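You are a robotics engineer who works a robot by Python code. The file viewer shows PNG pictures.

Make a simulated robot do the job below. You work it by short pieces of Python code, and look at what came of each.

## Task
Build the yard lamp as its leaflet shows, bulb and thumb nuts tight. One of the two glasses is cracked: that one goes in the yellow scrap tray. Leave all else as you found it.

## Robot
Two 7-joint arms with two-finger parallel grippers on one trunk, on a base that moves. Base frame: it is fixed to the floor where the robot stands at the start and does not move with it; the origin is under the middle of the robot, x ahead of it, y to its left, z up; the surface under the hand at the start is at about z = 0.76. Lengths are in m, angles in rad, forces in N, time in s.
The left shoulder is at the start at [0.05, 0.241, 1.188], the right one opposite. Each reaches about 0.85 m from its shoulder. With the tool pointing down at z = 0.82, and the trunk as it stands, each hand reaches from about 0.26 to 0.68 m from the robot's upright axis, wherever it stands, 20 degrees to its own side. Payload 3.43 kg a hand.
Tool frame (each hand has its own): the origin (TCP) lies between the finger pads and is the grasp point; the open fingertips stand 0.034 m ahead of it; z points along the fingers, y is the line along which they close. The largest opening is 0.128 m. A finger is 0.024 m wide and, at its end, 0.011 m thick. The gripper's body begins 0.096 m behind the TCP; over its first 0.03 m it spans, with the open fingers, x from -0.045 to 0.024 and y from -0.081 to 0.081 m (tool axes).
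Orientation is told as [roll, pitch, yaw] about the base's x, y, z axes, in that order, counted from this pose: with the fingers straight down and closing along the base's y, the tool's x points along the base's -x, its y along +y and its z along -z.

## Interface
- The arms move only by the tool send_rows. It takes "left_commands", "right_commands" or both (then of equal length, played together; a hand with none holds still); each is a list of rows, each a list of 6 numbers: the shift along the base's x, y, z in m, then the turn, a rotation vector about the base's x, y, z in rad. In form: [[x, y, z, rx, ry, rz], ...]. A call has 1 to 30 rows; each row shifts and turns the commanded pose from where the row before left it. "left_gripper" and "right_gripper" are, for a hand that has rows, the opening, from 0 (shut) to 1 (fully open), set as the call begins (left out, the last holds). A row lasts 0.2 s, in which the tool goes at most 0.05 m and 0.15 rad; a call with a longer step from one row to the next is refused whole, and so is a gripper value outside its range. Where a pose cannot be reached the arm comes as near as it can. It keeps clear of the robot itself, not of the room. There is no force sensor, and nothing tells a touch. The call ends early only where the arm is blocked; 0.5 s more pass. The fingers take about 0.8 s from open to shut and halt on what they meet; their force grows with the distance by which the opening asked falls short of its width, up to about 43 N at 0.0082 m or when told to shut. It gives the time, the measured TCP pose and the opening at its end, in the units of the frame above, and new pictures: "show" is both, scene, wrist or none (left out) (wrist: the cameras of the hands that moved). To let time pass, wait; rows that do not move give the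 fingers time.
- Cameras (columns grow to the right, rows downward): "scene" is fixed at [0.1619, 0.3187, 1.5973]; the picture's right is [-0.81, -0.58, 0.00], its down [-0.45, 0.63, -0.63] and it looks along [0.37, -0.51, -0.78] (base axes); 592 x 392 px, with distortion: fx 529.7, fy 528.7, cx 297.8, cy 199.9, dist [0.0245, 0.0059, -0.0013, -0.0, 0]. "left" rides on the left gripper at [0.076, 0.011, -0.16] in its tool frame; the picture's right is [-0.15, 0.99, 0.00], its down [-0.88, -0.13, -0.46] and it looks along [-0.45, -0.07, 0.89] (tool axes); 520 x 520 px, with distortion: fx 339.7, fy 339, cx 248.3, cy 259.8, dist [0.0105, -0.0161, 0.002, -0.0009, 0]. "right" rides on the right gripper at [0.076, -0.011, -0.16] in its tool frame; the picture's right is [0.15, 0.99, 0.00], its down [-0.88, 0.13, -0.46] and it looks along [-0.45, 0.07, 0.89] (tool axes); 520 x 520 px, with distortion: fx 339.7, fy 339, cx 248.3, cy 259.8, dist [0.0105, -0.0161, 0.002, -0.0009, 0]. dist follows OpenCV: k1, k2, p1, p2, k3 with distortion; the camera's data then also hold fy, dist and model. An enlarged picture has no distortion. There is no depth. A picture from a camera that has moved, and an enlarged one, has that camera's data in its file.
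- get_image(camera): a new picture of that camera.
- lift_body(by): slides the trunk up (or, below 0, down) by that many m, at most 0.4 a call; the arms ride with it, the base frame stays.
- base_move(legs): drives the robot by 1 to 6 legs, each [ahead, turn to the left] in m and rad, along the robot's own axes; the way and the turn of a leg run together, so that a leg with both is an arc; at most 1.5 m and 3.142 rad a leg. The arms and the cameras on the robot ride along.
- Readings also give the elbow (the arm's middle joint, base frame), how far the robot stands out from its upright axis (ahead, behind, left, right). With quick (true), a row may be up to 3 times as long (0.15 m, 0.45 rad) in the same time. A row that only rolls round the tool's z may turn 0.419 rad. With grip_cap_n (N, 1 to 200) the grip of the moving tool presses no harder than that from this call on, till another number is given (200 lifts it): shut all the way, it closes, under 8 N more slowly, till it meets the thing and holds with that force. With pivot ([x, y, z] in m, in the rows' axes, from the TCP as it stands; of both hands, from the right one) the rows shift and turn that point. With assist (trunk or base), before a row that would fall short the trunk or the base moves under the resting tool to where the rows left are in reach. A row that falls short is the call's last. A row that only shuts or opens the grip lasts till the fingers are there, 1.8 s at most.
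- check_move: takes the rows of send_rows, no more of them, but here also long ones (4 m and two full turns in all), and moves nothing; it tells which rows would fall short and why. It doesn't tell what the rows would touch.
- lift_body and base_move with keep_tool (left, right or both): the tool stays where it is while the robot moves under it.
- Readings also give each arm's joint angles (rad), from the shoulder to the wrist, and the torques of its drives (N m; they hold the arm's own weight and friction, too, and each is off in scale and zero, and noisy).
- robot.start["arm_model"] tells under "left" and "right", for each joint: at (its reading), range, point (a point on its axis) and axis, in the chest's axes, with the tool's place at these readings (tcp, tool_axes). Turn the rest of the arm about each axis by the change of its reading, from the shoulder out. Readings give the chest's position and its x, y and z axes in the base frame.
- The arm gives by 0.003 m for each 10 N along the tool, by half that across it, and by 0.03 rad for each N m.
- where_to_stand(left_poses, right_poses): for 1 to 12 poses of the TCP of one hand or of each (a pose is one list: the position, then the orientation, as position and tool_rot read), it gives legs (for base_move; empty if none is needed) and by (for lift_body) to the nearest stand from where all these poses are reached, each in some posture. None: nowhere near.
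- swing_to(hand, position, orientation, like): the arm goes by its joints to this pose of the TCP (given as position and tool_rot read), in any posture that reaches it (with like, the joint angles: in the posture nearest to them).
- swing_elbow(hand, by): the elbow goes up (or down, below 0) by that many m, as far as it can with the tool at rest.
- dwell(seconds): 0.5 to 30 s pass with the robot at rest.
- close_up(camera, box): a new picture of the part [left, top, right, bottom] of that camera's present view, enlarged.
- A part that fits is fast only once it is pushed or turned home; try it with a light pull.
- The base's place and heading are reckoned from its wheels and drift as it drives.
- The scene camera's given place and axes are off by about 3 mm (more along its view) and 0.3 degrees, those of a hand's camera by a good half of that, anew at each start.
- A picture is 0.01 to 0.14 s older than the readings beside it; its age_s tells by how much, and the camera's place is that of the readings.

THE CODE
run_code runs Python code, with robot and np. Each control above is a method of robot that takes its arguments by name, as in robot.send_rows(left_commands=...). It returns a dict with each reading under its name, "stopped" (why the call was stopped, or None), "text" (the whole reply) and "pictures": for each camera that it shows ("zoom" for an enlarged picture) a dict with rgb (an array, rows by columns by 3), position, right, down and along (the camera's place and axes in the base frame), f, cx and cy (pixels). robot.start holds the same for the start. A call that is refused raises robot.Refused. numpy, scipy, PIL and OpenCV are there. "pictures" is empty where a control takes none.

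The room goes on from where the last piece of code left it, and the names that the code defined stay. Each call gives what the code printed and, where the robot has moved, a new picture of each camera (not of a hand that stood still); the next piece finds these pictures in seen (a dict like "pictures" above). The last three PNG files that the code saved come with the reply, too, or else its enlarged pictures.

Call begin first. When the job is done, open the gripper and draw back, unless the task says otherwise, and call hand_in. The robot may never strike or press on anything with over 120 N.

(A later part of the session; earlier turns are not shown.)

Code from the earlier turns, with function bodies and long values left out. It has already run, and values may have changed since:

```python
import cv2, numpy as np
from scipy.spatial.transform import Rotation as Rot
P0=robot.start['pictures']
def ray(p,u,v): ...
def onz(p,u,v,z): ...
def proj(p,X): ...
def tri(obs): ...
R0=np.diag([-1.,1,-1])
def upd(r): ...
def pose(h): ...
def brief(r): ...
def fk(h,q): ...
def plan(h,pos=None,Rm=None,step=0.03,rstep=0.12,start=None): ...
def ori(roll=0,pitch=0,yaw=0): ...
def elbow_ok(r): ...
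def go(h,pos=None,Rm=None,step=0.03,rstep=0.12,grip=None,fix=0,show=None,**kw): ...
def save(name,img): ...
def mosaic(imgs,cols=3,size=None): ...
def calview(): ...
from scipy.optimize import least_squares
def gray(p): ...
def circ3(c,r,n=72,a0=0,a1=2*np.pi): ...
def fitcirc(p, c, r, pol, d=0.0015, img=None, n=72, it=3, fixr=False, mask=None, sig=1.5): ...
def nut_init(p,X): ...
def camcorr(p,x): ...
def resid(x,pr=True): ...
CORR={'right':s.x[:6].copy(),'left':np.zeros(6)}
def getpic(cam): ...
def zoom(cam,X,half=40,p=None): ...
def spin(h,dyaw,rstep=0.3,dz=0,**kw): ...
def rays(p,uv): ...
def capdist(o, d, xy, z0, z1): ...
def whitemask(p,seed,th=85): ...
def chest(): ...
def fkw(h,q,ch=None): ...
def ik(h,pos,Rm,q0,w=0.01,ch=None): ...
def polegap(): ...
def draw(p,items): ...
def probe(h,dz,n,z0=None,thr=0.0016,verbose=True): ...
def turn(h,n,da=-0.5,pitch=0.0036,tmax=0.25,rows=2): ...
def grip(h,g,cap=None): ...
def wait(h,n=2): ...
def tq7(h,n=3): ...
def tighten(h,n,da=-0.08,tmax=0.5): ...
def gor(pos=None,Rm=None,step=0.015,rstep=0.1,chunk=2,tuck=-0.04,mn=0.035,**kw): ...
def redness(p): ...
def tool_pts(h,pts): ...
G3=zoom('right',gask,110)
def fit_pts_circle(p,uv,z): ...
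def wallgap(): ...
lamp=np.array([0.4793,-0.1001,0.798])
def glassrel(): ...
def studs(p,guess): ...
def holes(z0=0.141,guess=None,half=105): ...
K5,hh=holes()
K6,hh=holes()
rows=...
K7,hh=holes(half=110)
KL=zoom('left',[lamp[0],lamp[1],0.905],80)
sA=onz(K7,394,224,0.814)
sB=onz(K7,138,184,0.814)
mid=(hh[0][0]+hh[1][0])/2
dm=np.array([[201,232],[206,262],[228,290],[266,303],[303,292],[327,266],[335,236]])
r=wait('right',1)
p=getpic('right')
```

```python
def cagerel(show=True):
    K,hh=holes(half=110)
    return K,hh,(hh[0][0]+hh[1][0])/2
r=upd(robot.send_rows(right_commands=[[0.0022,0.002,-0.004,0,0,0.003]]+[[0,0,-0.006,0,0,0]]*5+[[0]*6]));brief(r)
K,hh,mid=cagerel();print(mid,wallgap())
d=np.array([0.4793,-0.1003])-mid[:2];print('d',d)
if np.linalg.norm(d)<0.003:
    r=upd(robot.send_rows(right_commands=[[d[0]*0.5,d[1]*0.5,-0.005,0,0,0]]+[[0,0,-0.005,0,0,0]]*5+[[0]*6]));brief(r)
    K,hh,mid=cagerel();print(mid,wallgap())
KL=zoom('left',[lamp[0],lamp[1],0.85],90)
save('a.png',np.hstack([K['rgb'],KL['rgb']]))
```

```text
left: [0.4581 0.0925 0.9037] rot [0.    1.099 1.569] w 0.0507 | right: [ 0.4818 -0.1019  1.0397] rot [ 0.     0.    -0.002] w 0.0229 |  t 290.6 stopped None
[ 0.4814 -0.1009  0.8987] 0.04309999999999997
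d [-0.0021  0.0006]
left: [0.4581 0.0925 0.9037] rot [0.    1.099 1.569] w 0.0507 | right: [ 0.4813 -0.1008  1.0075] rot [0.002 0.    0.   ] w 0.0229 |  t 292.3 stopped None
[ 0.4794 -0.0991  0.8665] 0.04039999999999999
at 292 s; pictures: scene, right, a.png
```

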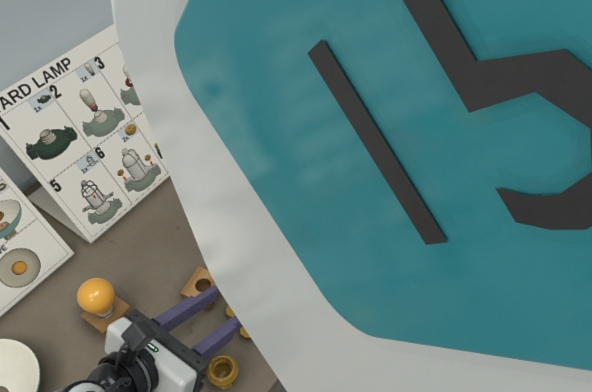

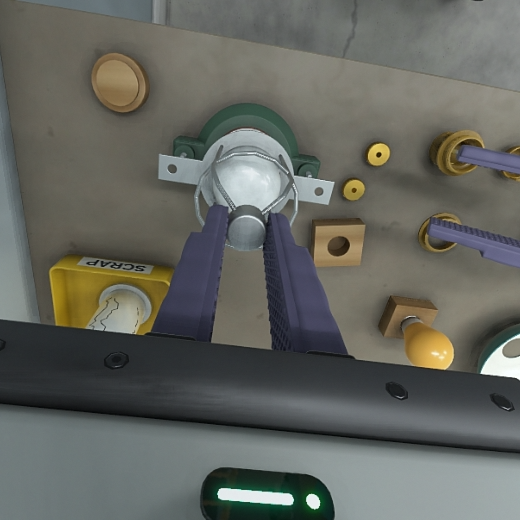

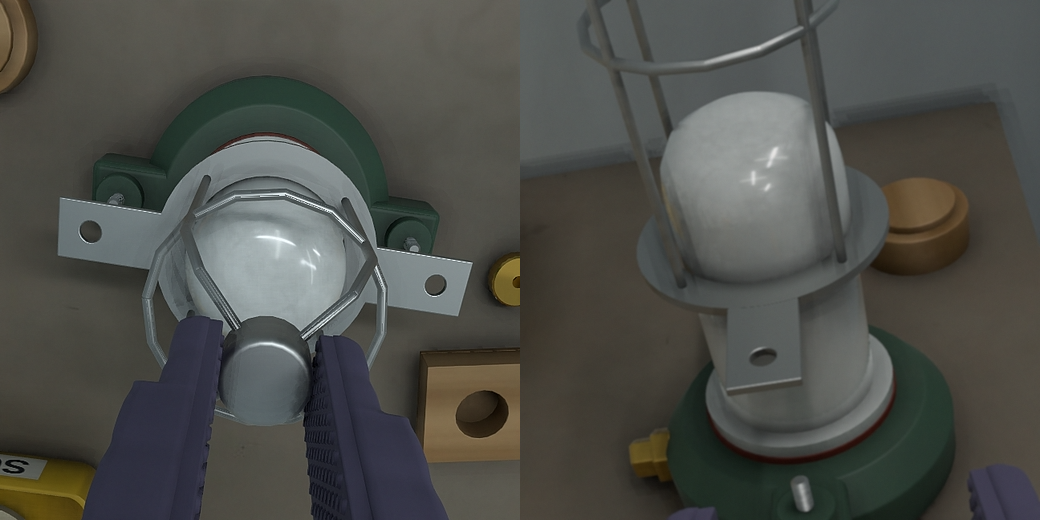

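```python
r=upd(robot.send_rows(right_commands=[[0,-0.0005,-0.005,0,0,0]]+[[0,0,-0.005,0,0,0]]*8+[[0]*6]));brief(r)
K,hh,mid=cagerel();print(hh,mid,wallgap())
KA=zoom('right',hh[0][0],44);KB=zoom('right',hh[1][0],44)
KL=zoom('left',[0.4793,-0.034,0.817],44)
sA=np.array([0.4793,-0.0343,0.814]);sB=np.array([0.479,-0.1663,0.814])
save('a.png',np.hstack([draw(KB,[(circ3(sB,0.0025,18),(255,0,0))]),draw(KA,[(circ3(sA,0.0025,18),(255,0,0))]),KL['rgb']]))
```

```text
left: [0.4581 0.0924 0.9037] rot [0.    1.099 1.569] w 0.0507 | right: [ 0.4815 -0.1006  0.9628] rot [ 0.     0.002 -0.002] w 0.0229 |  t 294.4 stopped None
[(array([ 0.4797, -0.0335,  0.8218]), np.float64(0.0041560788378545805), np.float64(7.579560954791304e-05), array([0.0016, 0.0671, 0.141 ])), (array([ 0.479 , -0.1655,  0.8218]), np.float64(0.004071341895907127), np.float64(9.071751945772437e-05), array([ 0.002 , -0.0649,  0.141 ]))] [ 0.4794 -0.0995  0.8218] 0.04089999999999999
at 294 s; pictures: scene, right, a.png
```

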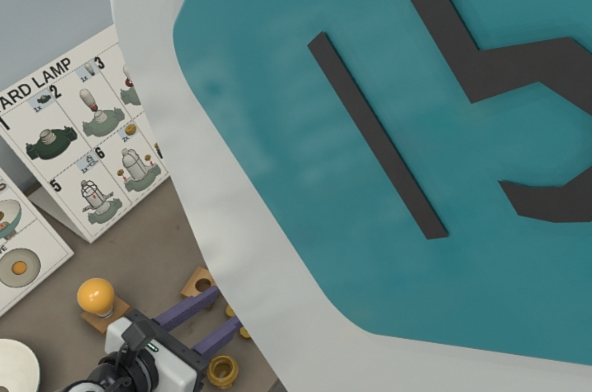

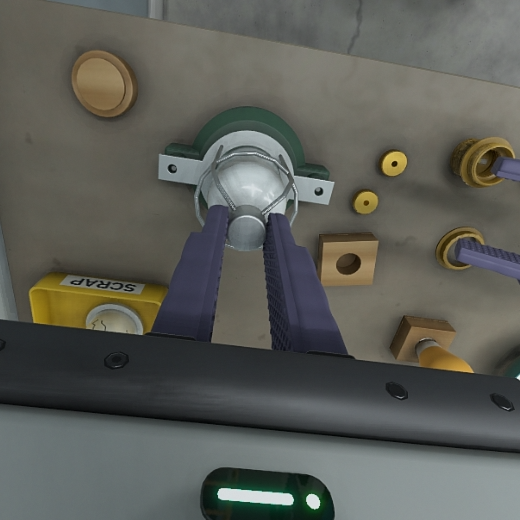

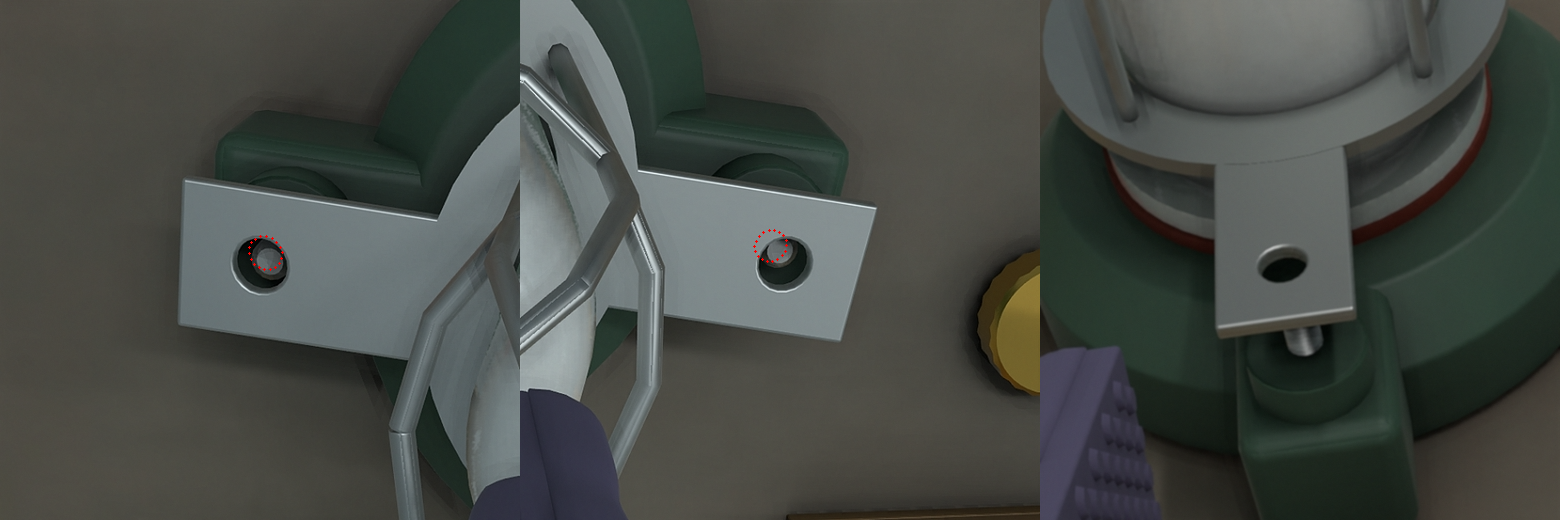

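```python
for zz in (0.814,0.816):
    a=onz(KA,260,250,zz);b=onz(KB,268,260,zz);print(zz,a-hh[0][0],b-hh[1][0],np.linalg.norm(a-b))
r=upd(robot.send_rows(right_commands=[[0.0003,-0.0002,-0.003,0,0,0],[0,0,-0.003,0,0,0],[0]*6]));brief(r)
zc=probe('right',-0.002,8,z0=0.9568,thr=0.0022)
KA=zoom('right',sA,44);KB=zoom('right',sB,44);KL=zoom('left',[0.4793,-0.045,0.81],50)
save('a.png',np.hstack([KB['rgb'],KA['rgb'],KL['rgb']]))
```

```text
0.814 [ 0.0001  0.0009 -0.0078] [ 0.001  -0.0003 -0.0078] 0.13318352239088832
0.816 [-0.0004  0.0004 -0.0058] [ 0.0005  0.0001 -0.0058] 0.13232287782467148
left: [0.4581 0.0925 0.9037] rot [0.    1.099 1.569] w 0.0507 | right: [ 0.4803 -0.1011  0.9565] rot [ 0.002  0.    -0.002] w 0.0229 |  t 295.1 stopped None
0.9548 [ 0.4802 -0.1005  0.9555] err 0.7 [0.002, 0.0, -0.002] 0.0229 [12.22, 2.68, 6.82, 1.87] 
0.9528 [ 0.4822 -0.1015  0.9532] err 0.4 [0.002, 0.0, -0.002] 0.0229 [12.34, 2.73, 6.96, 1.7] 
0.9508 [ 0.4808 -0.1018  0.9525] err 1.7 [0.0, 0.0, -0.002] 0.0229 [12.25, 2.59, 6.82, 1.73] 
0.9488 [ 0.4801 -0.1022  0.9495] err 0.7 [0.0, 0.0, -0.002] 0.0229 [12.25, 2.84, 6.79, 1.86] 
0.9468 [ 0.4806 -0.1009  0.9477] err 0.9 [0.0, 0.002, -0.002] 0.0229 [12.78, 2.61, 6.66, 1.6] 
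0.9448 [ 0.4806 -0.1009  0.9477] err 2.9 [0.0, 0.0, -0.002] 0.0229 [9.94, 2.2, 5.45, 1.17]
at 299 s; pictures: scene, right, a.png
```

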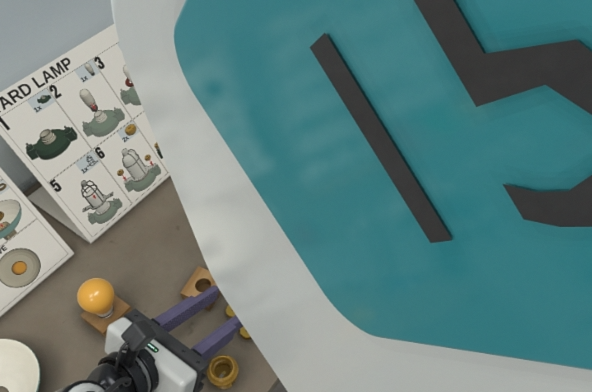

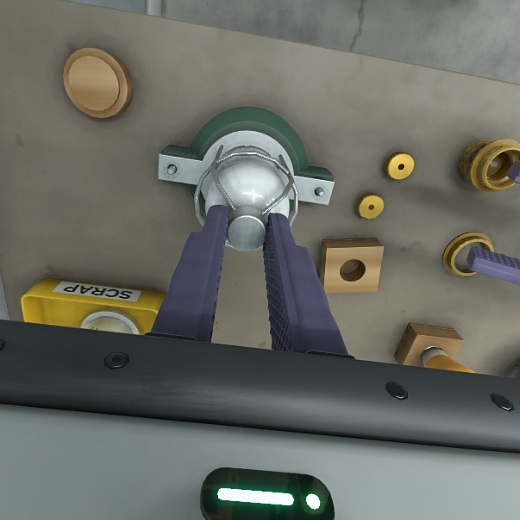

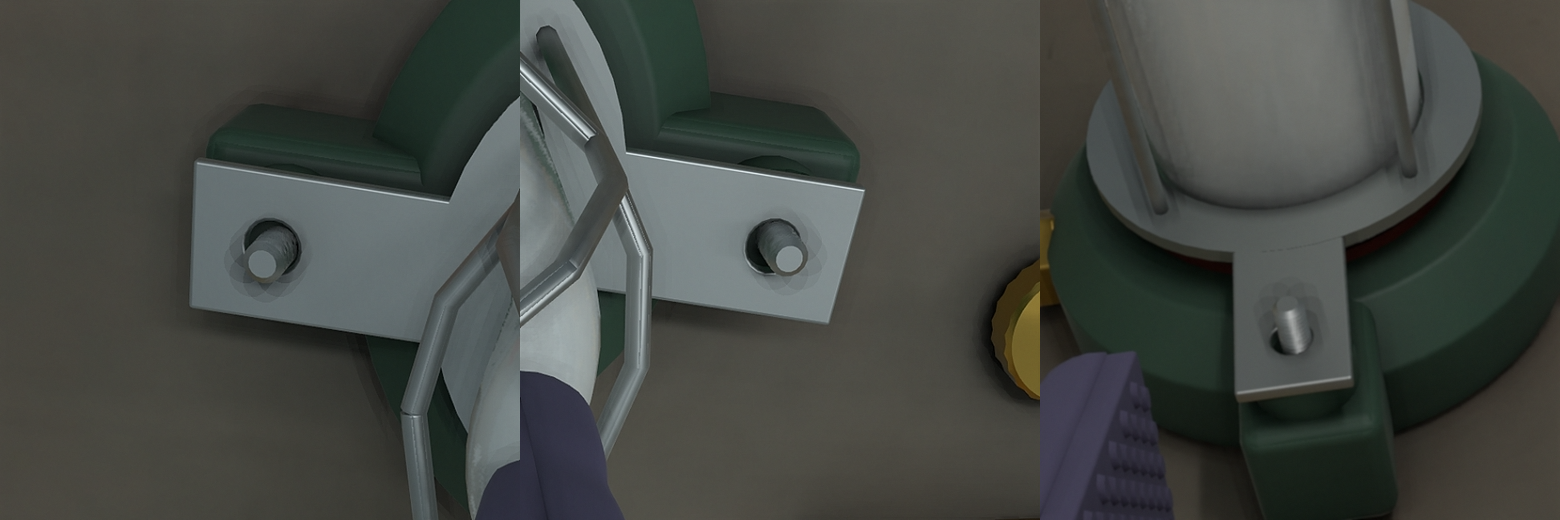

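```python
r=upd(robot.send_rows(right_commands=[[0,0,0.0025,0,0,0]]))
r=grip('right',0.35);brief(r)
r=upd(robot.send_rows(right_commands=[[0,0,0.012,0,0,0]]*4));brief(r)
Ktop=zoom('right',[lamp[0],lamp[1],0.86],90)
Kside=zoom('left',[lamp[0],lamp[1],0.865],110)
r=go('left',[0.46,0.17,0.98],ori(0,1.25,1.57),step=0.02);brief(r);print(polegap())
r=gor([0.48,-0.02,0.99],ori(0,0,0),step=0.02,chunk=5);
r=gor([0.48,-0.02,0.99],ori(0,0,np.pi/2),rstep=0.14,chunk=12,right_gripper=0.19);brief(r)
t,Rm=pose('right')
F1=zoom('left',t+[0,0,0.02],120)
save('a.png',np.hstack([Ktop['rgb'],Kside['rgb']]));save('b.png',F1['rgb'])
```

```text
left: [0.4581 0.0926 0.9038] rot [0.001 1.101 1.568] w 0.0507 | right: [ 0.4827 -0.1002  0.948 ] rot [ 0.004 -0.002 -0.003] w 0.0447 |  t 299.9 stopped None
left: [0.4579 0.0926 0.9038] rot [0.002 1.1   1.57 ] w 0.0507 | right: [ 0.481  -0.1013  0.9961] rot [ 0.004 -0.004 -0.003] w 0.0447 |  t 301.3 stopped None
left: [0.4592 0.168  0.9759] rot [-0.006  1.251  1.562] w 0.0507 | right: [ 0.481  -0.1013  0.9958] rot [ 0.004 -0.002 -0.003] w 0.0447 |  t 303.5 stopped None
0.13228412755932825
gap 0.071 [0.2751, -0.2325, 1.1811] [1.288, 0.885, -1.225, 1.836, 1.428, -1.735, 0.871]
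gap 0.066 [0.274, -0.2366, 1.1874] [1.328, 0.887, -1.267, 1.82, 1.454, -1.717, -0.703]
left: [0.4593 0.168  0.9759] rot [-0.007  1.25   1.561] w 0.0507 | right: [ 0.4815 -0.0193  0.9913] rot [ 0.003 -0.004  1.572] w 0.0248 |  t 307.7 stopped None
at 308 s; pictures: scene, right, left, a.png, b.png
```

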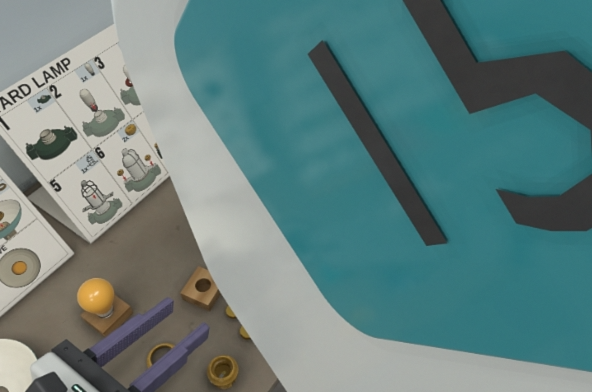

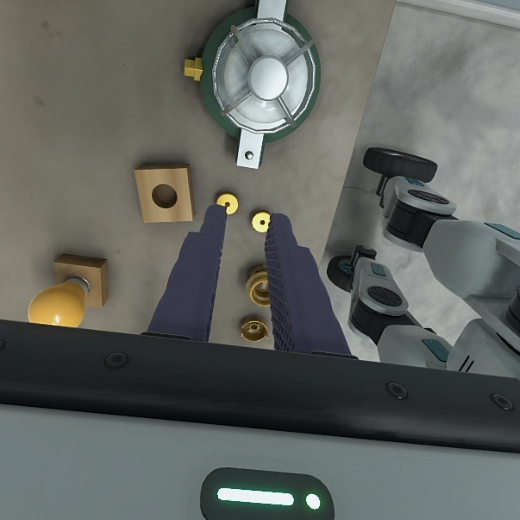

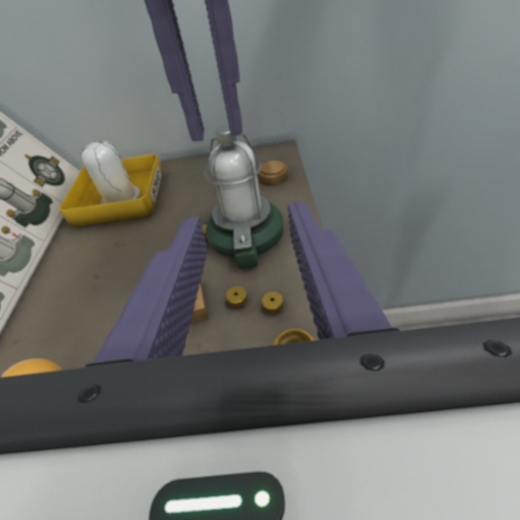

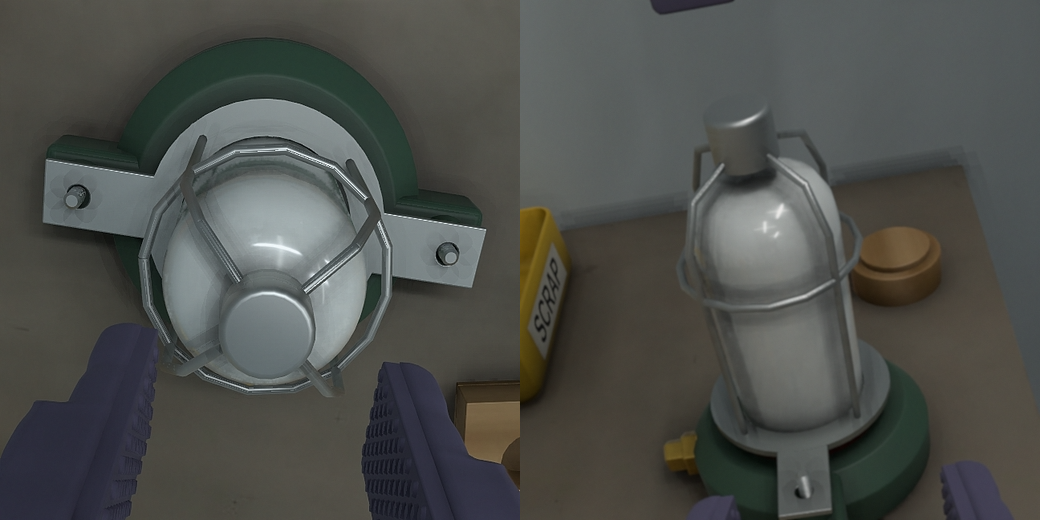

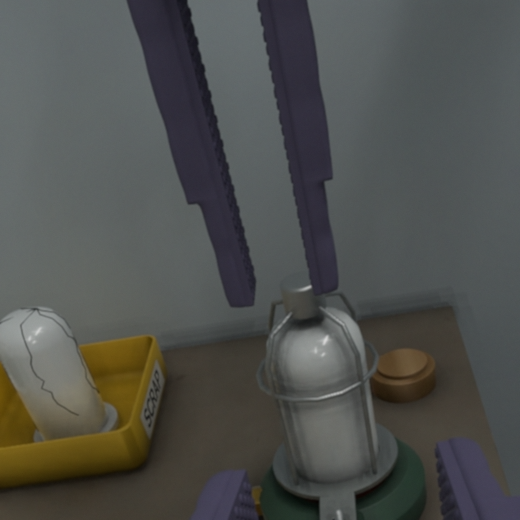

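```python
def ony(p,u,v,y):
    o,d=ray(p,u,v);return o+d*(y-o[1])/d[1]
for u,v in [(315,295),(338,290),(326,182),(333,178),(328,130),(316,60),(307,0),(270,0),(251,306),(228,303),(201,205),(187,202),(165,120),(128,0),(172,0)]:
    print((u,v),np.round((ony(F1,u,v,t[1]+0.012)-t)*1000,1))
# hoop
print('hoop',tri([(Ktop,392,262),(Kside,775-520,308)]))
for zz in (0.872,0.878,0.884):
    print(zz,fit_pts_circle(Ktop,[(139,255),(152,205),(228,150),(284,145),(338,168),(390,235),(392,280),(300,388),(255,396),(150,322)],zz))
save('a.png',draw(Kside,[(circ3([lamp[0]+0.001,lamp[1]+0.002,0.878],0.038),(255,0,0))]))
```

```text
(315, 295) [-11.6  12.  -34.2]
(338, 290) [-21.8  12.  -33.6]
(326, 182) [-23.9  12.    9.9]
(333, 178) [-26.8  12.   10.9]
(328, 130) [-27.6  12.   27.4]
(316, 60) [-27.   12.   49.5]
(307, 0) [-27.   12.   66.4]
(270, 0) [-14.9  12.   68.3]
(251, 306) [ 16.7  12.  -34.5]
(228, 303) [ 26.1  12.  -31.5]
(201, 205) [26.  12.   9.3]
(187, 202) [31.1 12.  11.3]
(165, 120) [30.4 12.  39.8]
(128, 0) [31.2 12.  75.2]
(172, 0) [17.  12.  73.1]
hoop (array([ 0.4762, -0.0623,  0.8687]), [0.004972200251667897, 0.004972200251667992])
0.872 (array([ 0.4802, -0.099 ,  0.872 ]), np.float64(0.03733928612377357), np.float64(0.0007717642966029101))
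0.878 (array([ 0.4786, -0.0992,  0.878 ]), np.float64(0.03655072186588904), np.float64(0.0007554654908677877))
0.884 (array([ 0.477 , -0.0995,  0.884 ]), np.float64(0.035762157608012414), np.float64(0.0007391666852500159))
at 308 s; pictures: a.png
```

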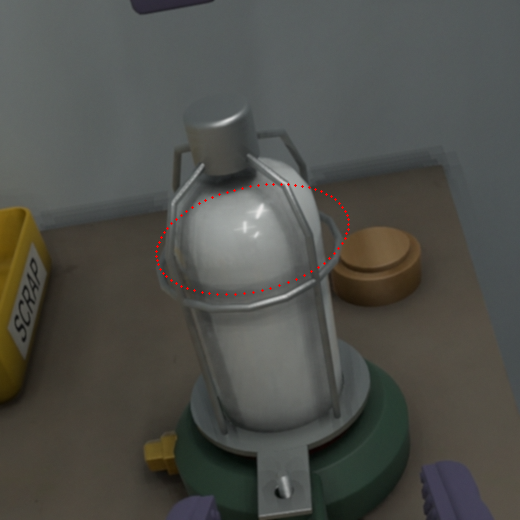

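```python
r=go('left',[0.40,0.18,1.04],ori(0,0.85,np.pi-1.04),step=0.025);brief(r);print(r['left_joint angles'])
tpL=np.array([0.385,0.12,0.87]);tRL=ori(0,-0.85,-1.04)
for q7 in (2.4,-2.9):
    q0=np.array(r['left_joint angles']);q0[6]=q7
    q,e1,e2=ik('left',tpL,tRL,q0);print(q,e1,e2,fkw('left',q)[2][[3,5]].ravel())
print([l for l in r['text'].split('\n') if 'allow' in l])
```

```text
left: [0.4014 0.1797 1.041 ] rot [-0.003  0.847  2.099] w 0.0507 | right: [ 0.4815 -0.0196  0.9912] rot [ 0.004 -0.003  1.569] w 0.0248 |  t 309.4 stopped None
[1.271, 0.576, -1.44, 2.363, -2.381, 1.114, 0.846]
[ 0.0692  0.1149 -0.8203  2.0122 -2.8423  1.1278  2.982 ] 0.002970188508504986 0.043855384004492536 [0.1286 0.5026 0.9254 0.3058 0.2808 1.0242]
[ 0.5175  0.3496 -1.2788  2.0162 -2.8423  1.0105 -2.7082] 0.001651479921550936 0.024378180985895368 [0.248  0.5659 0.9774 0.302  0.2746 1.0282]
["left joints allow a turn about the tool's z of: [5.061, -3.142]"]
at 309 s; pictures: scene, left
```

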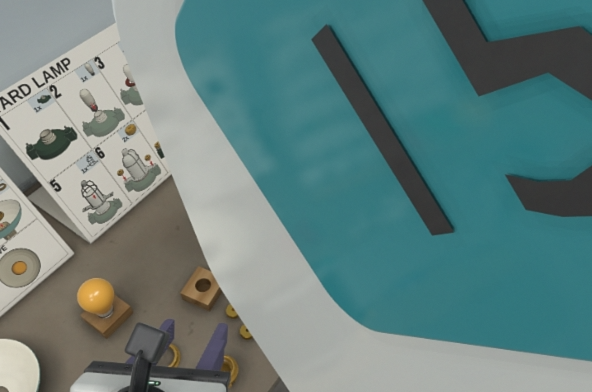

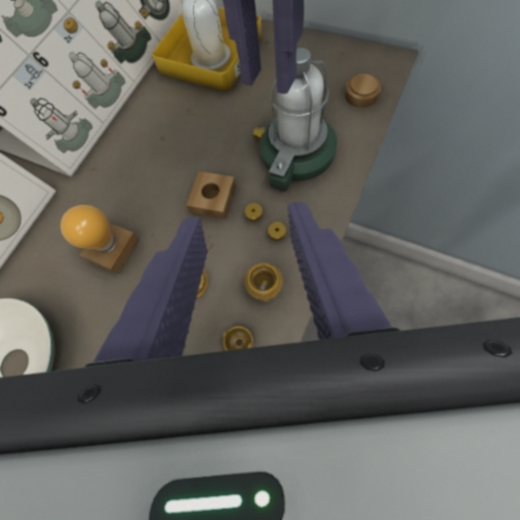

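```python
ax=pose('left')[1][:,2]
rows=[list(np.r_[0,0,0,ax*np.pi/22])]*22
print(robot.check_move(left_commands=rows)['text'])
r=upd(robot.send_rows(left_commands=rows));brief(r);print(r['left_joint angles'])
rows=plan('left',tpL,tRL,step=0.02)
cm=robot.check_move(left_commands=rows)['text'];print(cm)
if cm.startswith('every'):
    r=go('left',tpL,tRL,step=0.02,grip=0.6);brief(r);print(r['left_joint angles'],polegap())
```

```text
every row is in reach
left: [0.4032 0.1809 1.0411] rot [-0.007 -0.848 -1.031] w 0.0507 | right: [ 0.4816 -0.0191  0.9913] rot [ 0.004 -0.003  1.569] w 0.0248 |  t 314.2 stopped None
[1.995, 0.445, -2.105, 2.361, -2.548, 0.675, -1.637]
left hand would fall short: row 10 (row 10: joint 5 at its end (1 is at the shoulder); short by 0.013 m and 0.0 rad; another posture of the arm reaches the last pose; with assist the robot looks for a place from which the rows are in reach)
at 314 s; pictures: scene, left
```

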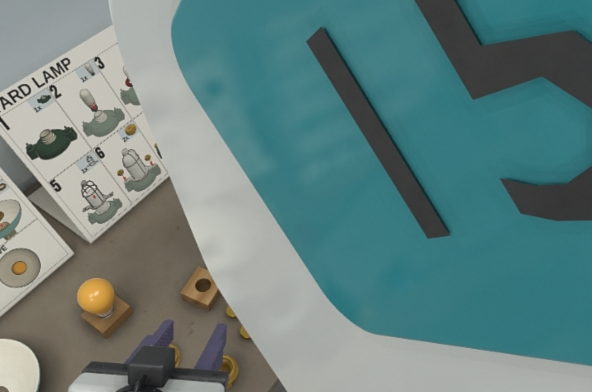

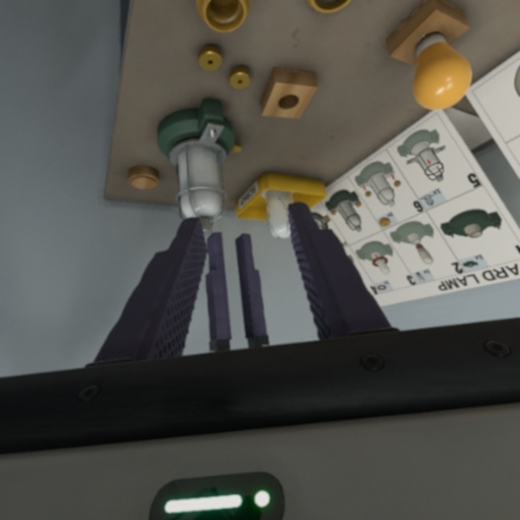

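```python
for yaw,pos in [(-1.15,[0.395,0.12,0.87]),(-1.25,[0.40,0.12,0.87]),(-1.35,[0.40,0.12,0.87])]:
    tRL=ori(0,-0.85,yaw);rows=plan('left',pos,tRL,step=0.02)
    cm=robot.check_move(left_commands=rows)['text'];print(yaw,cm)
    if cm.startswith('every'):
        tpL=np.array(pos);r=go('left',tpL,tRL,step=0.02,grip=0.6);brief(r);print(r['left_joint angles'],polegap());break
def flip(im): return np.ascontiguousarray(im[::-1,::-1])
nutA=np.array([0.4945,0.0287,0.7763]);nutB=np.array([0.4517,0.0453,0.7763])
N1=zoom('left',nutB-[0,0,0.007],44);N2=zoom('left',sA,44)
save('a.png',np.hstack([flip(N1['rgb']),flip(N2['rgb'])]))
```

```text
-1.15 every row is in reach
left: [0.3957 0.1185 0.8701] rot [-0.003 -0.843 -1.154] w 0.0767 | right: [ 0.4816 -0.0192  0.9914] rot [ 0.004 -0.003  1.569] w 0.0248 |  t 316.6 stopped None
[1.199, 0.351, -1.922, 1.972, -2.847, 0.712, -2.072] 0.20099053870751263
at 317 s; pictures: scene, left, a.png
```

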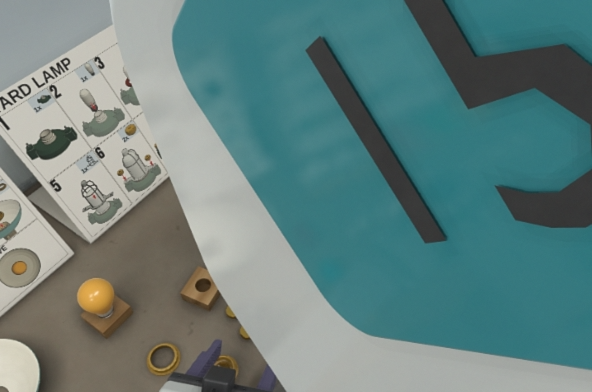

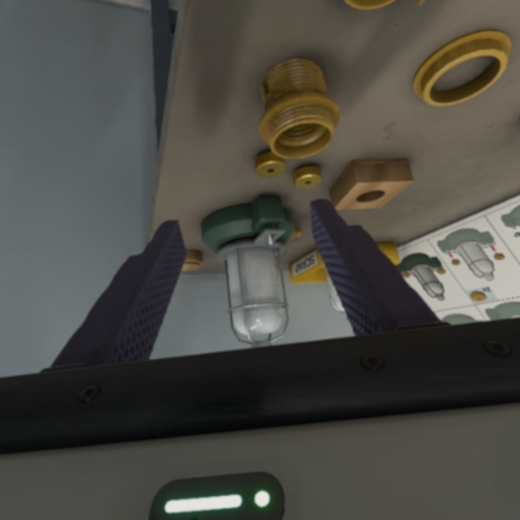

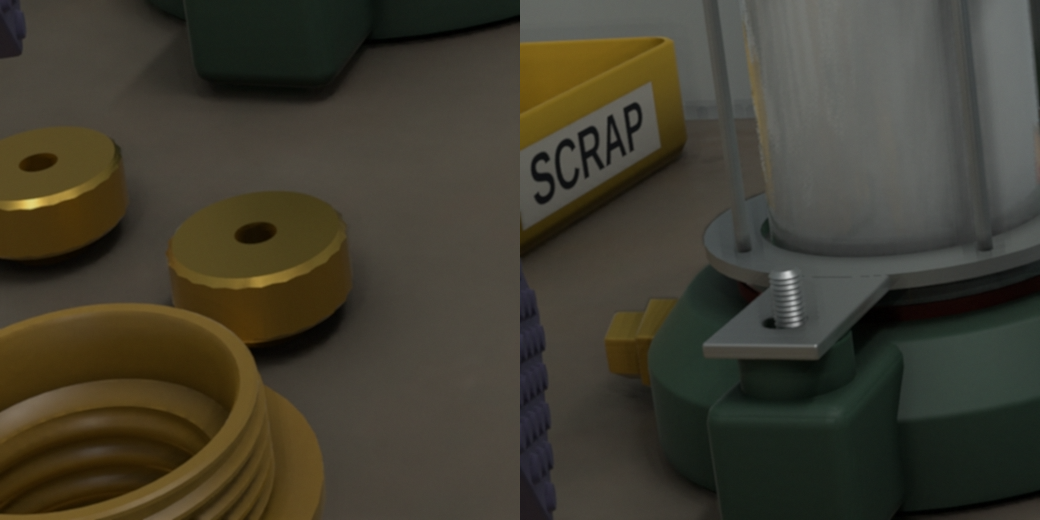

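```python
Mc=np.array([P0['right'][k] for k in('right','down','along')]).T
t0=np.array(robot.start['right_position']);Rt0=Rot.from_euler('xyz',robot.start['right_tool_rot']).as_matrix()@R0
cam_in_tool=(Rt0.T@(P0['right']['position']-t0),Rt0.T@Mc);print(cam_in_tool)
def nutfit(X,half=50):
    z=zoom('right',X,half);c=nut_init(z,np.array(X));c,rr,res=fitcirc(z,c,0.0119,-1,0.0008,img=z['rgb'][...,0].astype(float));return z,c,rr,res
r=gor([0.452,0.03,0.99],ori(0,0,0.4),rstep=0.14,chunk=12,right_gripper=0.32)
r=gor([nutB[0],nutB[1],0.93],ori(0,0,-0.6),rstep=0.14,chunk=12);brief(r)
r=gor([nutB[0],nutB[1],0.85],ori(0,0,-0.6),step=0.015,chunk=12);r=wait('right',1);brief(r)
z,c,rr,res=nutfit(nutB,70);print(c,rr,res,c-pose('right')[0])
save('a.png',z['rgb'])
```

```text
(array([ 0.0758, -0.0106, -0.1585]), array([[ 0.1463, -0.8803, -0.4513],
       [ 0.9892,  0.1297,  0.0676],
       [-0.0009, -0.4564,  0.8899]]))
gap 0.084 [0.29, -0.2186, 1.1751] [1.283, 0.808, -1.236, 1.95, 1.426, -1.761, 0.658]
gap 0.097 [0.2893, -0.2062, 1.137] [1.134, 0.754, -1.25, 1.915, 1.279, -1.689, 1.663]
left: [0.3953 0.1186 0.8703] rot [-0.003 -0.843 -1.153] w 0.0767 | right: [0.4508 0.0458 0.9298] rot [-0.004  0.    -0.604] w 0.0406 |  t 321.0 stopped None
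gap 0.103 [0.2783, -0.1996, 1.1086] [1.016, 0.74, -1.342, 1.824, 1.143, -1.517, 1.613]
left: [0.3954 0.1187 0.8702] rot [-0.003 -0.843 -1.153] w 0.0767 | right: [0.4519 0.0456 0.8491] rot [ 0.005  0.    -0.597] w 0.0406 |  t 322.8 stopped None
[0.4543 0.0443 0.7763] 0.01202438632007005 1.9936604867188366e-05 [ 0.0024 -0.0013 -0.0728]
at 323 s; pictures: scene, right, a.png
```

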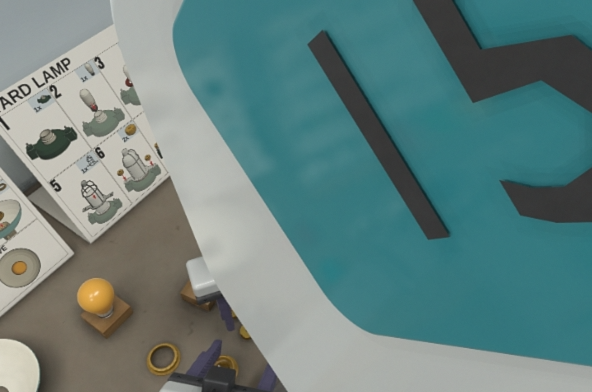

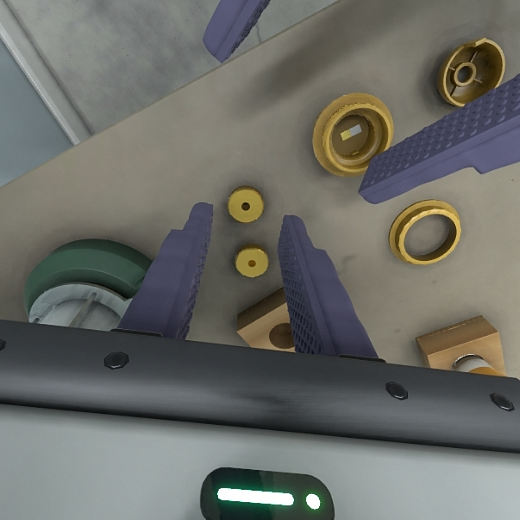

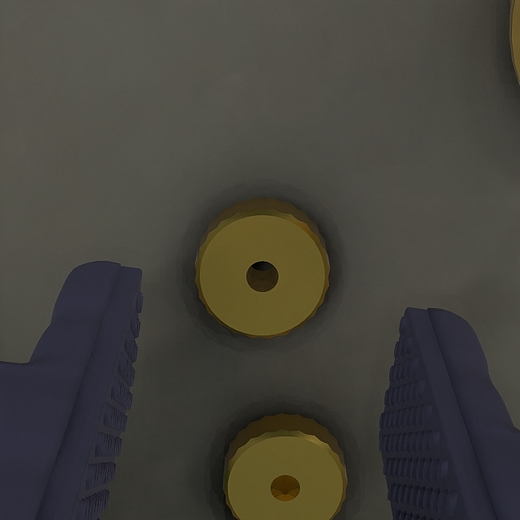

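```python
rt=np.array([0.1463,0.9892,0.0]);al=np.array([-0.4508,0.0667,0.8901]);al-=rt*(al@rt);al/=np.linalg.norm(al);rt/=np.linalg.norm(rt)
Mn=np.array([rt,np.cross(al,rt),al]).T;pn=np.array([0.076,-0.011,-0.16])
def intool(p):
    # the same picture, its camera given in the tool frame
    q=dict(p);q['position']=pn+Mn@CORR['right'][:3];M=Mn@Rot.from_rotvec(CORR['right'][3:]).as_matrix();q['right'],q['down'],q['along']=M.T;return q
def toolof(p):
    q=intool(p);A=np.array([p['right'],p['down'],p['along']]).T@np.array([q['right'],q['down'],q['along']])
    return p['position']-A@q['position'],A
zt_=intool(z)
print(onz(zt_,142,268,0.034),onz(zt_,406,308,0.034))
g=intool(G3);print([onz(g,u,v,0.034) for u,v in((78,198),(78,287),(468,255),(446,335))])
tt,A=toolof(z);print(tt,pose('right')[0],A.T@(c-tt))
r=upd(robot.send_rows(right_commands=[[0.0018,-0.0012,-0.012,0,0,0]]+[[0,0,-0.012,0,0,0]]*3+[[0]*6]*2));brief(r)
z,c,rr,res=nutfit(c,60);tt,A=toolof(z);print(c,rr,res,tt,A.T@(c-tt))
N1=zoom('left',nutB-[0,0,0.004],50)
save('a.png',np.hstack([z['rgb'],flip(N1['rgb'])]))
```

```text
[ 0.0108 -0.0204  0.034 ] [0.0105 0.0229 0.034 ]
[array([ 0.0105, -0.0489,  0.034 ]), array([-0.0138, -0.048 ,  0.034 ]), array([0.0104, 0.0514, 0.034 ]), array([-0.0129,  0.0515,  0.034 ])]
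[0.4537 0.0438 0.8479] [0.4519 0.0456 0.8491] [-0.      0.0003  0.0716]
left: [0.3953 0.1186 0.8702] rot [-0.003 -0.843 -1.153] w 0.0767 | right: [0.4541 0.0437 0.8018] rot [ 0.005  0.    -0.597] w 0.0406 |  t 324.1 stopped None
[0.4536 0.046  0.7763] 0.01198611955359707 2.0126445865235876e-05 [0.4551 0.0451 0.8006] [ 0.0018 -0.0002  0.0243]
at 324 s; pictures: scene, right, a.png
```

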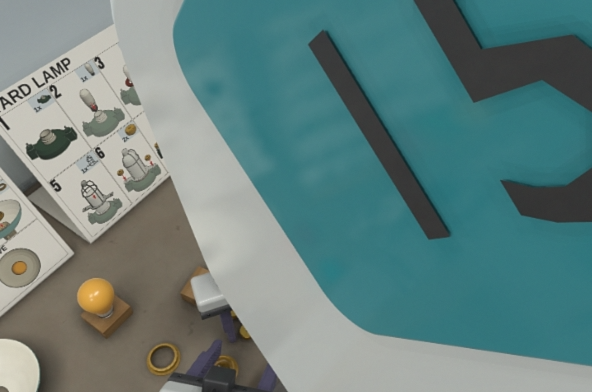

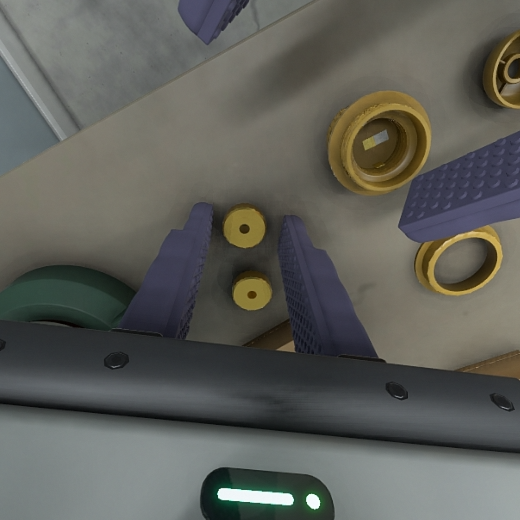

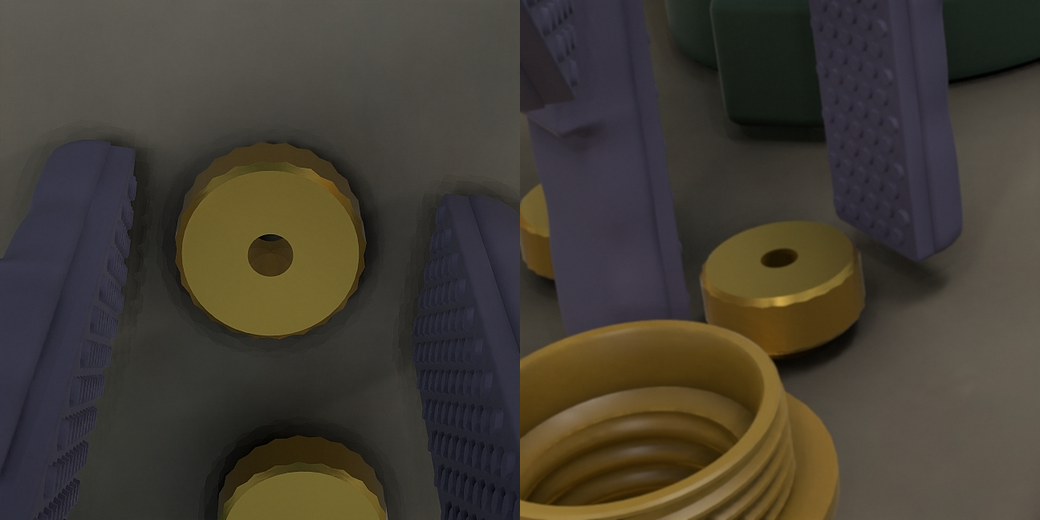

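```python
r=upd(robot.send_rows(right_commands=[[-0.002,-0.0001,-0.001,0,0,0],[0]*6,[0]*6]));brief(r)
z,c,rr,res=nutfit(c,60);tt,A=toolof(z);print(c,rr,res,tt,A.T@(c-tt))
r=grip('right',0,20);brief(r);zpick=r['right_position'][2]
z1,c,rr,res=nutfit(c,60);tt,A=toolof(z1);print(c,rr,res,tt,A.T@(c-tt))
r=upd(robot.send_rows(right_commands=[[0,0,0.008,0,0,0]]*2+[[0,0,0.015,0,0,0]]*3+[[0]*6]));brief(r)
t,Rm=pose('right')
z2,c,rr,res=nutfit(t-[0,0,0.0245],60);tt,A=toolof(z2);print(c,rr,res,tt,A.T@(c-tt))
N1=zoom('left',t-[0,0,0.03],50)
save('a.png',np.hstack([z1['rgb'],z2['rgb'],flip(N1['rgb'])]))
```

```text
left: [0.3953 0.1186 0.8702] rot [-0.003 -0.843 -1.153] w 0.0767 | right: [0.4524 0.0432 0.8003] rot [ 0.005  0.    -0.597] w 0.0406 |  t 324.8 stopped None
[0.4529 0.0464 0.7763] 0.011982575439105397 1.9947813041366197e-05 [0.4525 0.0453 0.799 ] [0.0003 0.0011 0.0227]
left: [0.3953 0.1186 0.8702] rot [-0.003 -0.843 -1.153] w 0.0767 | right: [0.4523 0.0432 0.8002] rot [ 0.004  0.    -0.592] w 0.0249 |  t 326.3 stopped None
[0.4531 0.0443 0.7763] 0.012012568279495038 2.1321162556547577e-05 [0.4526 0.0434 0.7992] [0.0002 0.001  0.0229]
left: [0.3953 0.1187 0.8701] rot [-0.005 -0.843 -1.153] w 0.0767 | right: [0.4522 0.045  0.862 ] rot [ 0.004 -0.002 -0.592] w 0.0247 |  t 327.7 stopped None
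[0.4551 0.0461 0.8375] 0.011952818959919972 0.000264452510377728 [0.4513 0.045  0.8604] [-0.0026  0.0029  0.0229]
at 328 s; pictures: scene, right, a.png
```

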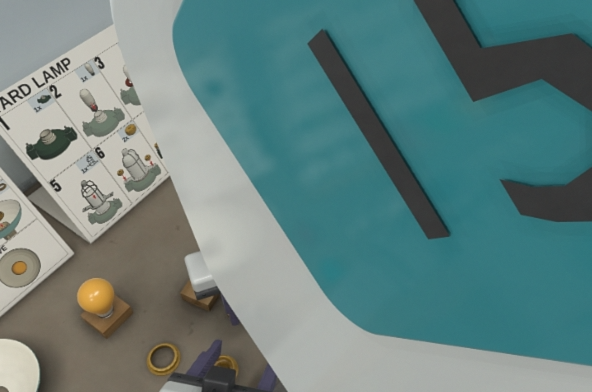

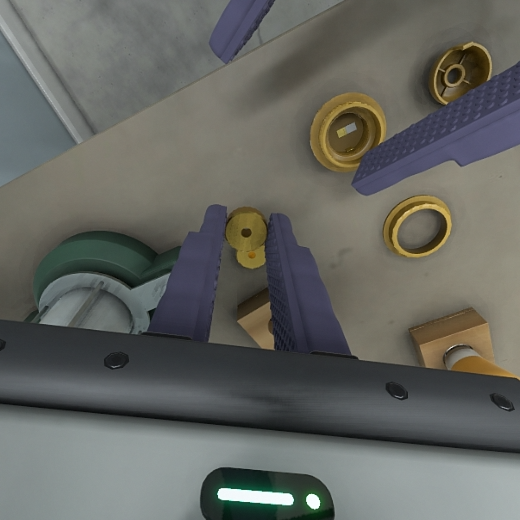

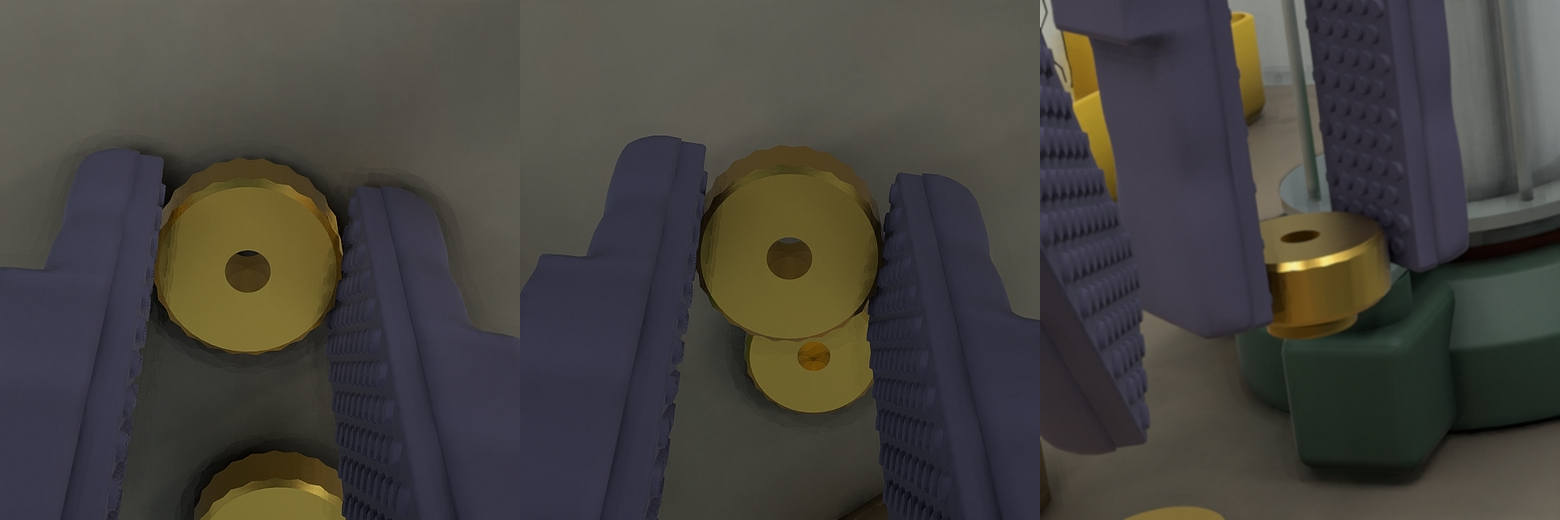

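```python
NUT=np.array([0.0002,0.001,0.0229])
r=gor([0.46,0.02,0.892],ori(0,0,-1.02),step=0.015,chunk=12)
r=gor([0.4785,-0.034,0.892],ori(0,0,-1.02),step=0.012,chunk=12);r=wait('right',2);brief(r)
z=zoom('right',sA+[0,0,0.01],60);tt,A=toolof(z)
zt_=intool(z);cn,rr,res=fitcirc(zt_,NUT,0.012,-1,0.0008,img=z['rgb'][...,0].astype(float));print('nut in tool',cn,rr,res)
nw=tt+A@cn;print('nut',nw)
N1=zoom('left',sA+[0,0,0.02],50)
save('a.png',np.hstack([draw(z,[(circ3([nw[0],nw[1],0.8155],0.0025,18),(255,0,0))]),flip(N1['rgb'])]))
```

```text
gap 0.09 [0.2718, -0.2131, 1.1169] [1.04, 0.798, -1.232, 1.852, 1.211, -1.618, 1.97]
gap 0.069 [0.2554, -0.2343, 1.1357] [1.049, 0.901, -1.223, 1.78, 1.25, -1.559, 1.81]
left: [0.3953 0.1186 0.8702] rot [-0.003 -0.843 -1.153] w 0.0767 | right: [ 0.4764 -0.035   0.8889] rot [ 0.006  0.002 -1.019] w 0.0247 |  t 331.1 stopped None
nut in tool [0.0002 0.001  0.0229] 0.012007565125492994 2.0250008736245537e-05
nut [ 0.4778 -0.0342  0.8667]
at 331 s; pictures: scene, right, a.png
```

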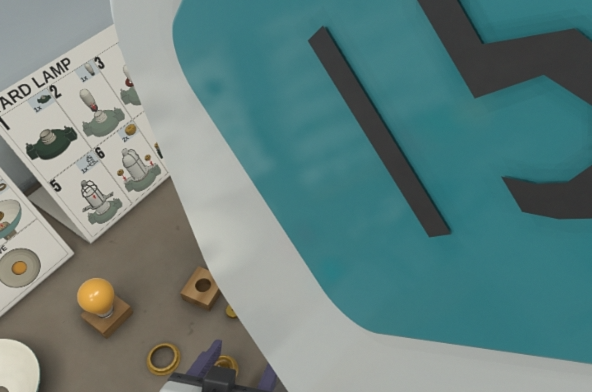

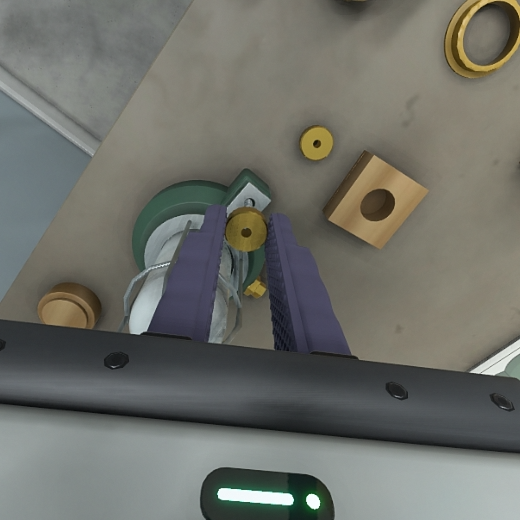

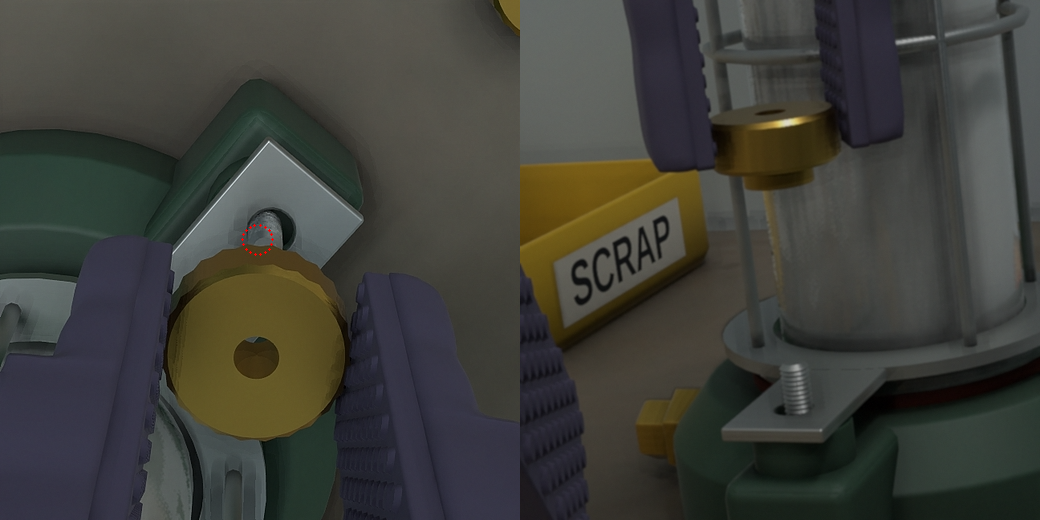

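```python
ZS=0.8158;ZP=0.8065
st=onz(z,264,243,ZS);c1=onz(z,268,141,ZP);c2=onz(z,363,219,ZP);print(st,c1,c2,'stud-mid',st-(c1+c2)/2,'stud-nut',st-nw)
st_=onz(Ktop,450,256,ZS);print(st_,st_-(onz(Ktop,487,229,ZP)+onz(Ktop,473,288,ZP))/2)
relA=(st-(c1+c2)/2)[:2]
d=(st-nw)[:2]
r=upd(robot.send_rows(right_commands=[[d[0],d[1],-0.008,0,0,0]]+[[0,0,-0.008,0,0,0]]*3+[[0]*6]*2));brief(r)
def look_nut(S,half=60):
    z=zoom('right',S+[0,0,0.005],half);tt,A=toolof(z)
    cn,rr,res=fitcirc(intool(z),NUT,0.012,-1,0.0008,img=z['rgb'][...,0].astype(float));nw=tt+A@cn
    print('nut in tool',cn,round(rr,5),round(res,6),'world',nw)
    N1=zoom('left',S+[0,0,0.005],44)
    save('a.png',np.hstack([z['rgb'],flip(N1['rgb'])]));return z,nw,N1
z,nw,N1=look_nut(sA)
```

```text
[ 0.479  -0.0338  0.8158] [ 0.47   -0.0222  0.8065] [ 0.4912 -0.0219  0.8065] stud-mid [-0.0016 -0.0118  0.0093] stud-nut [ 0.0012  0.0003 -0.0509]
[ 0.4782 -0.034   0.8158] [-0.0014 -0.0129  0.0093]
left: [0.3954 0.1186 0.8702] rot [-0.003 -0.843 -1.153] w 0.0767 | right: [ 0.4788 -0.0351  0.8586] rot [ 0.006  0.002 -1.019] w 0.0247 |  t 332.4 stopped None
nut in tool [0.0002 0.001  0.0229] 0.01203 3.9e-05 world [ 0.4796 -0.0339  0.8348]
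at 332 s; pictures: scene, right, a.png
```

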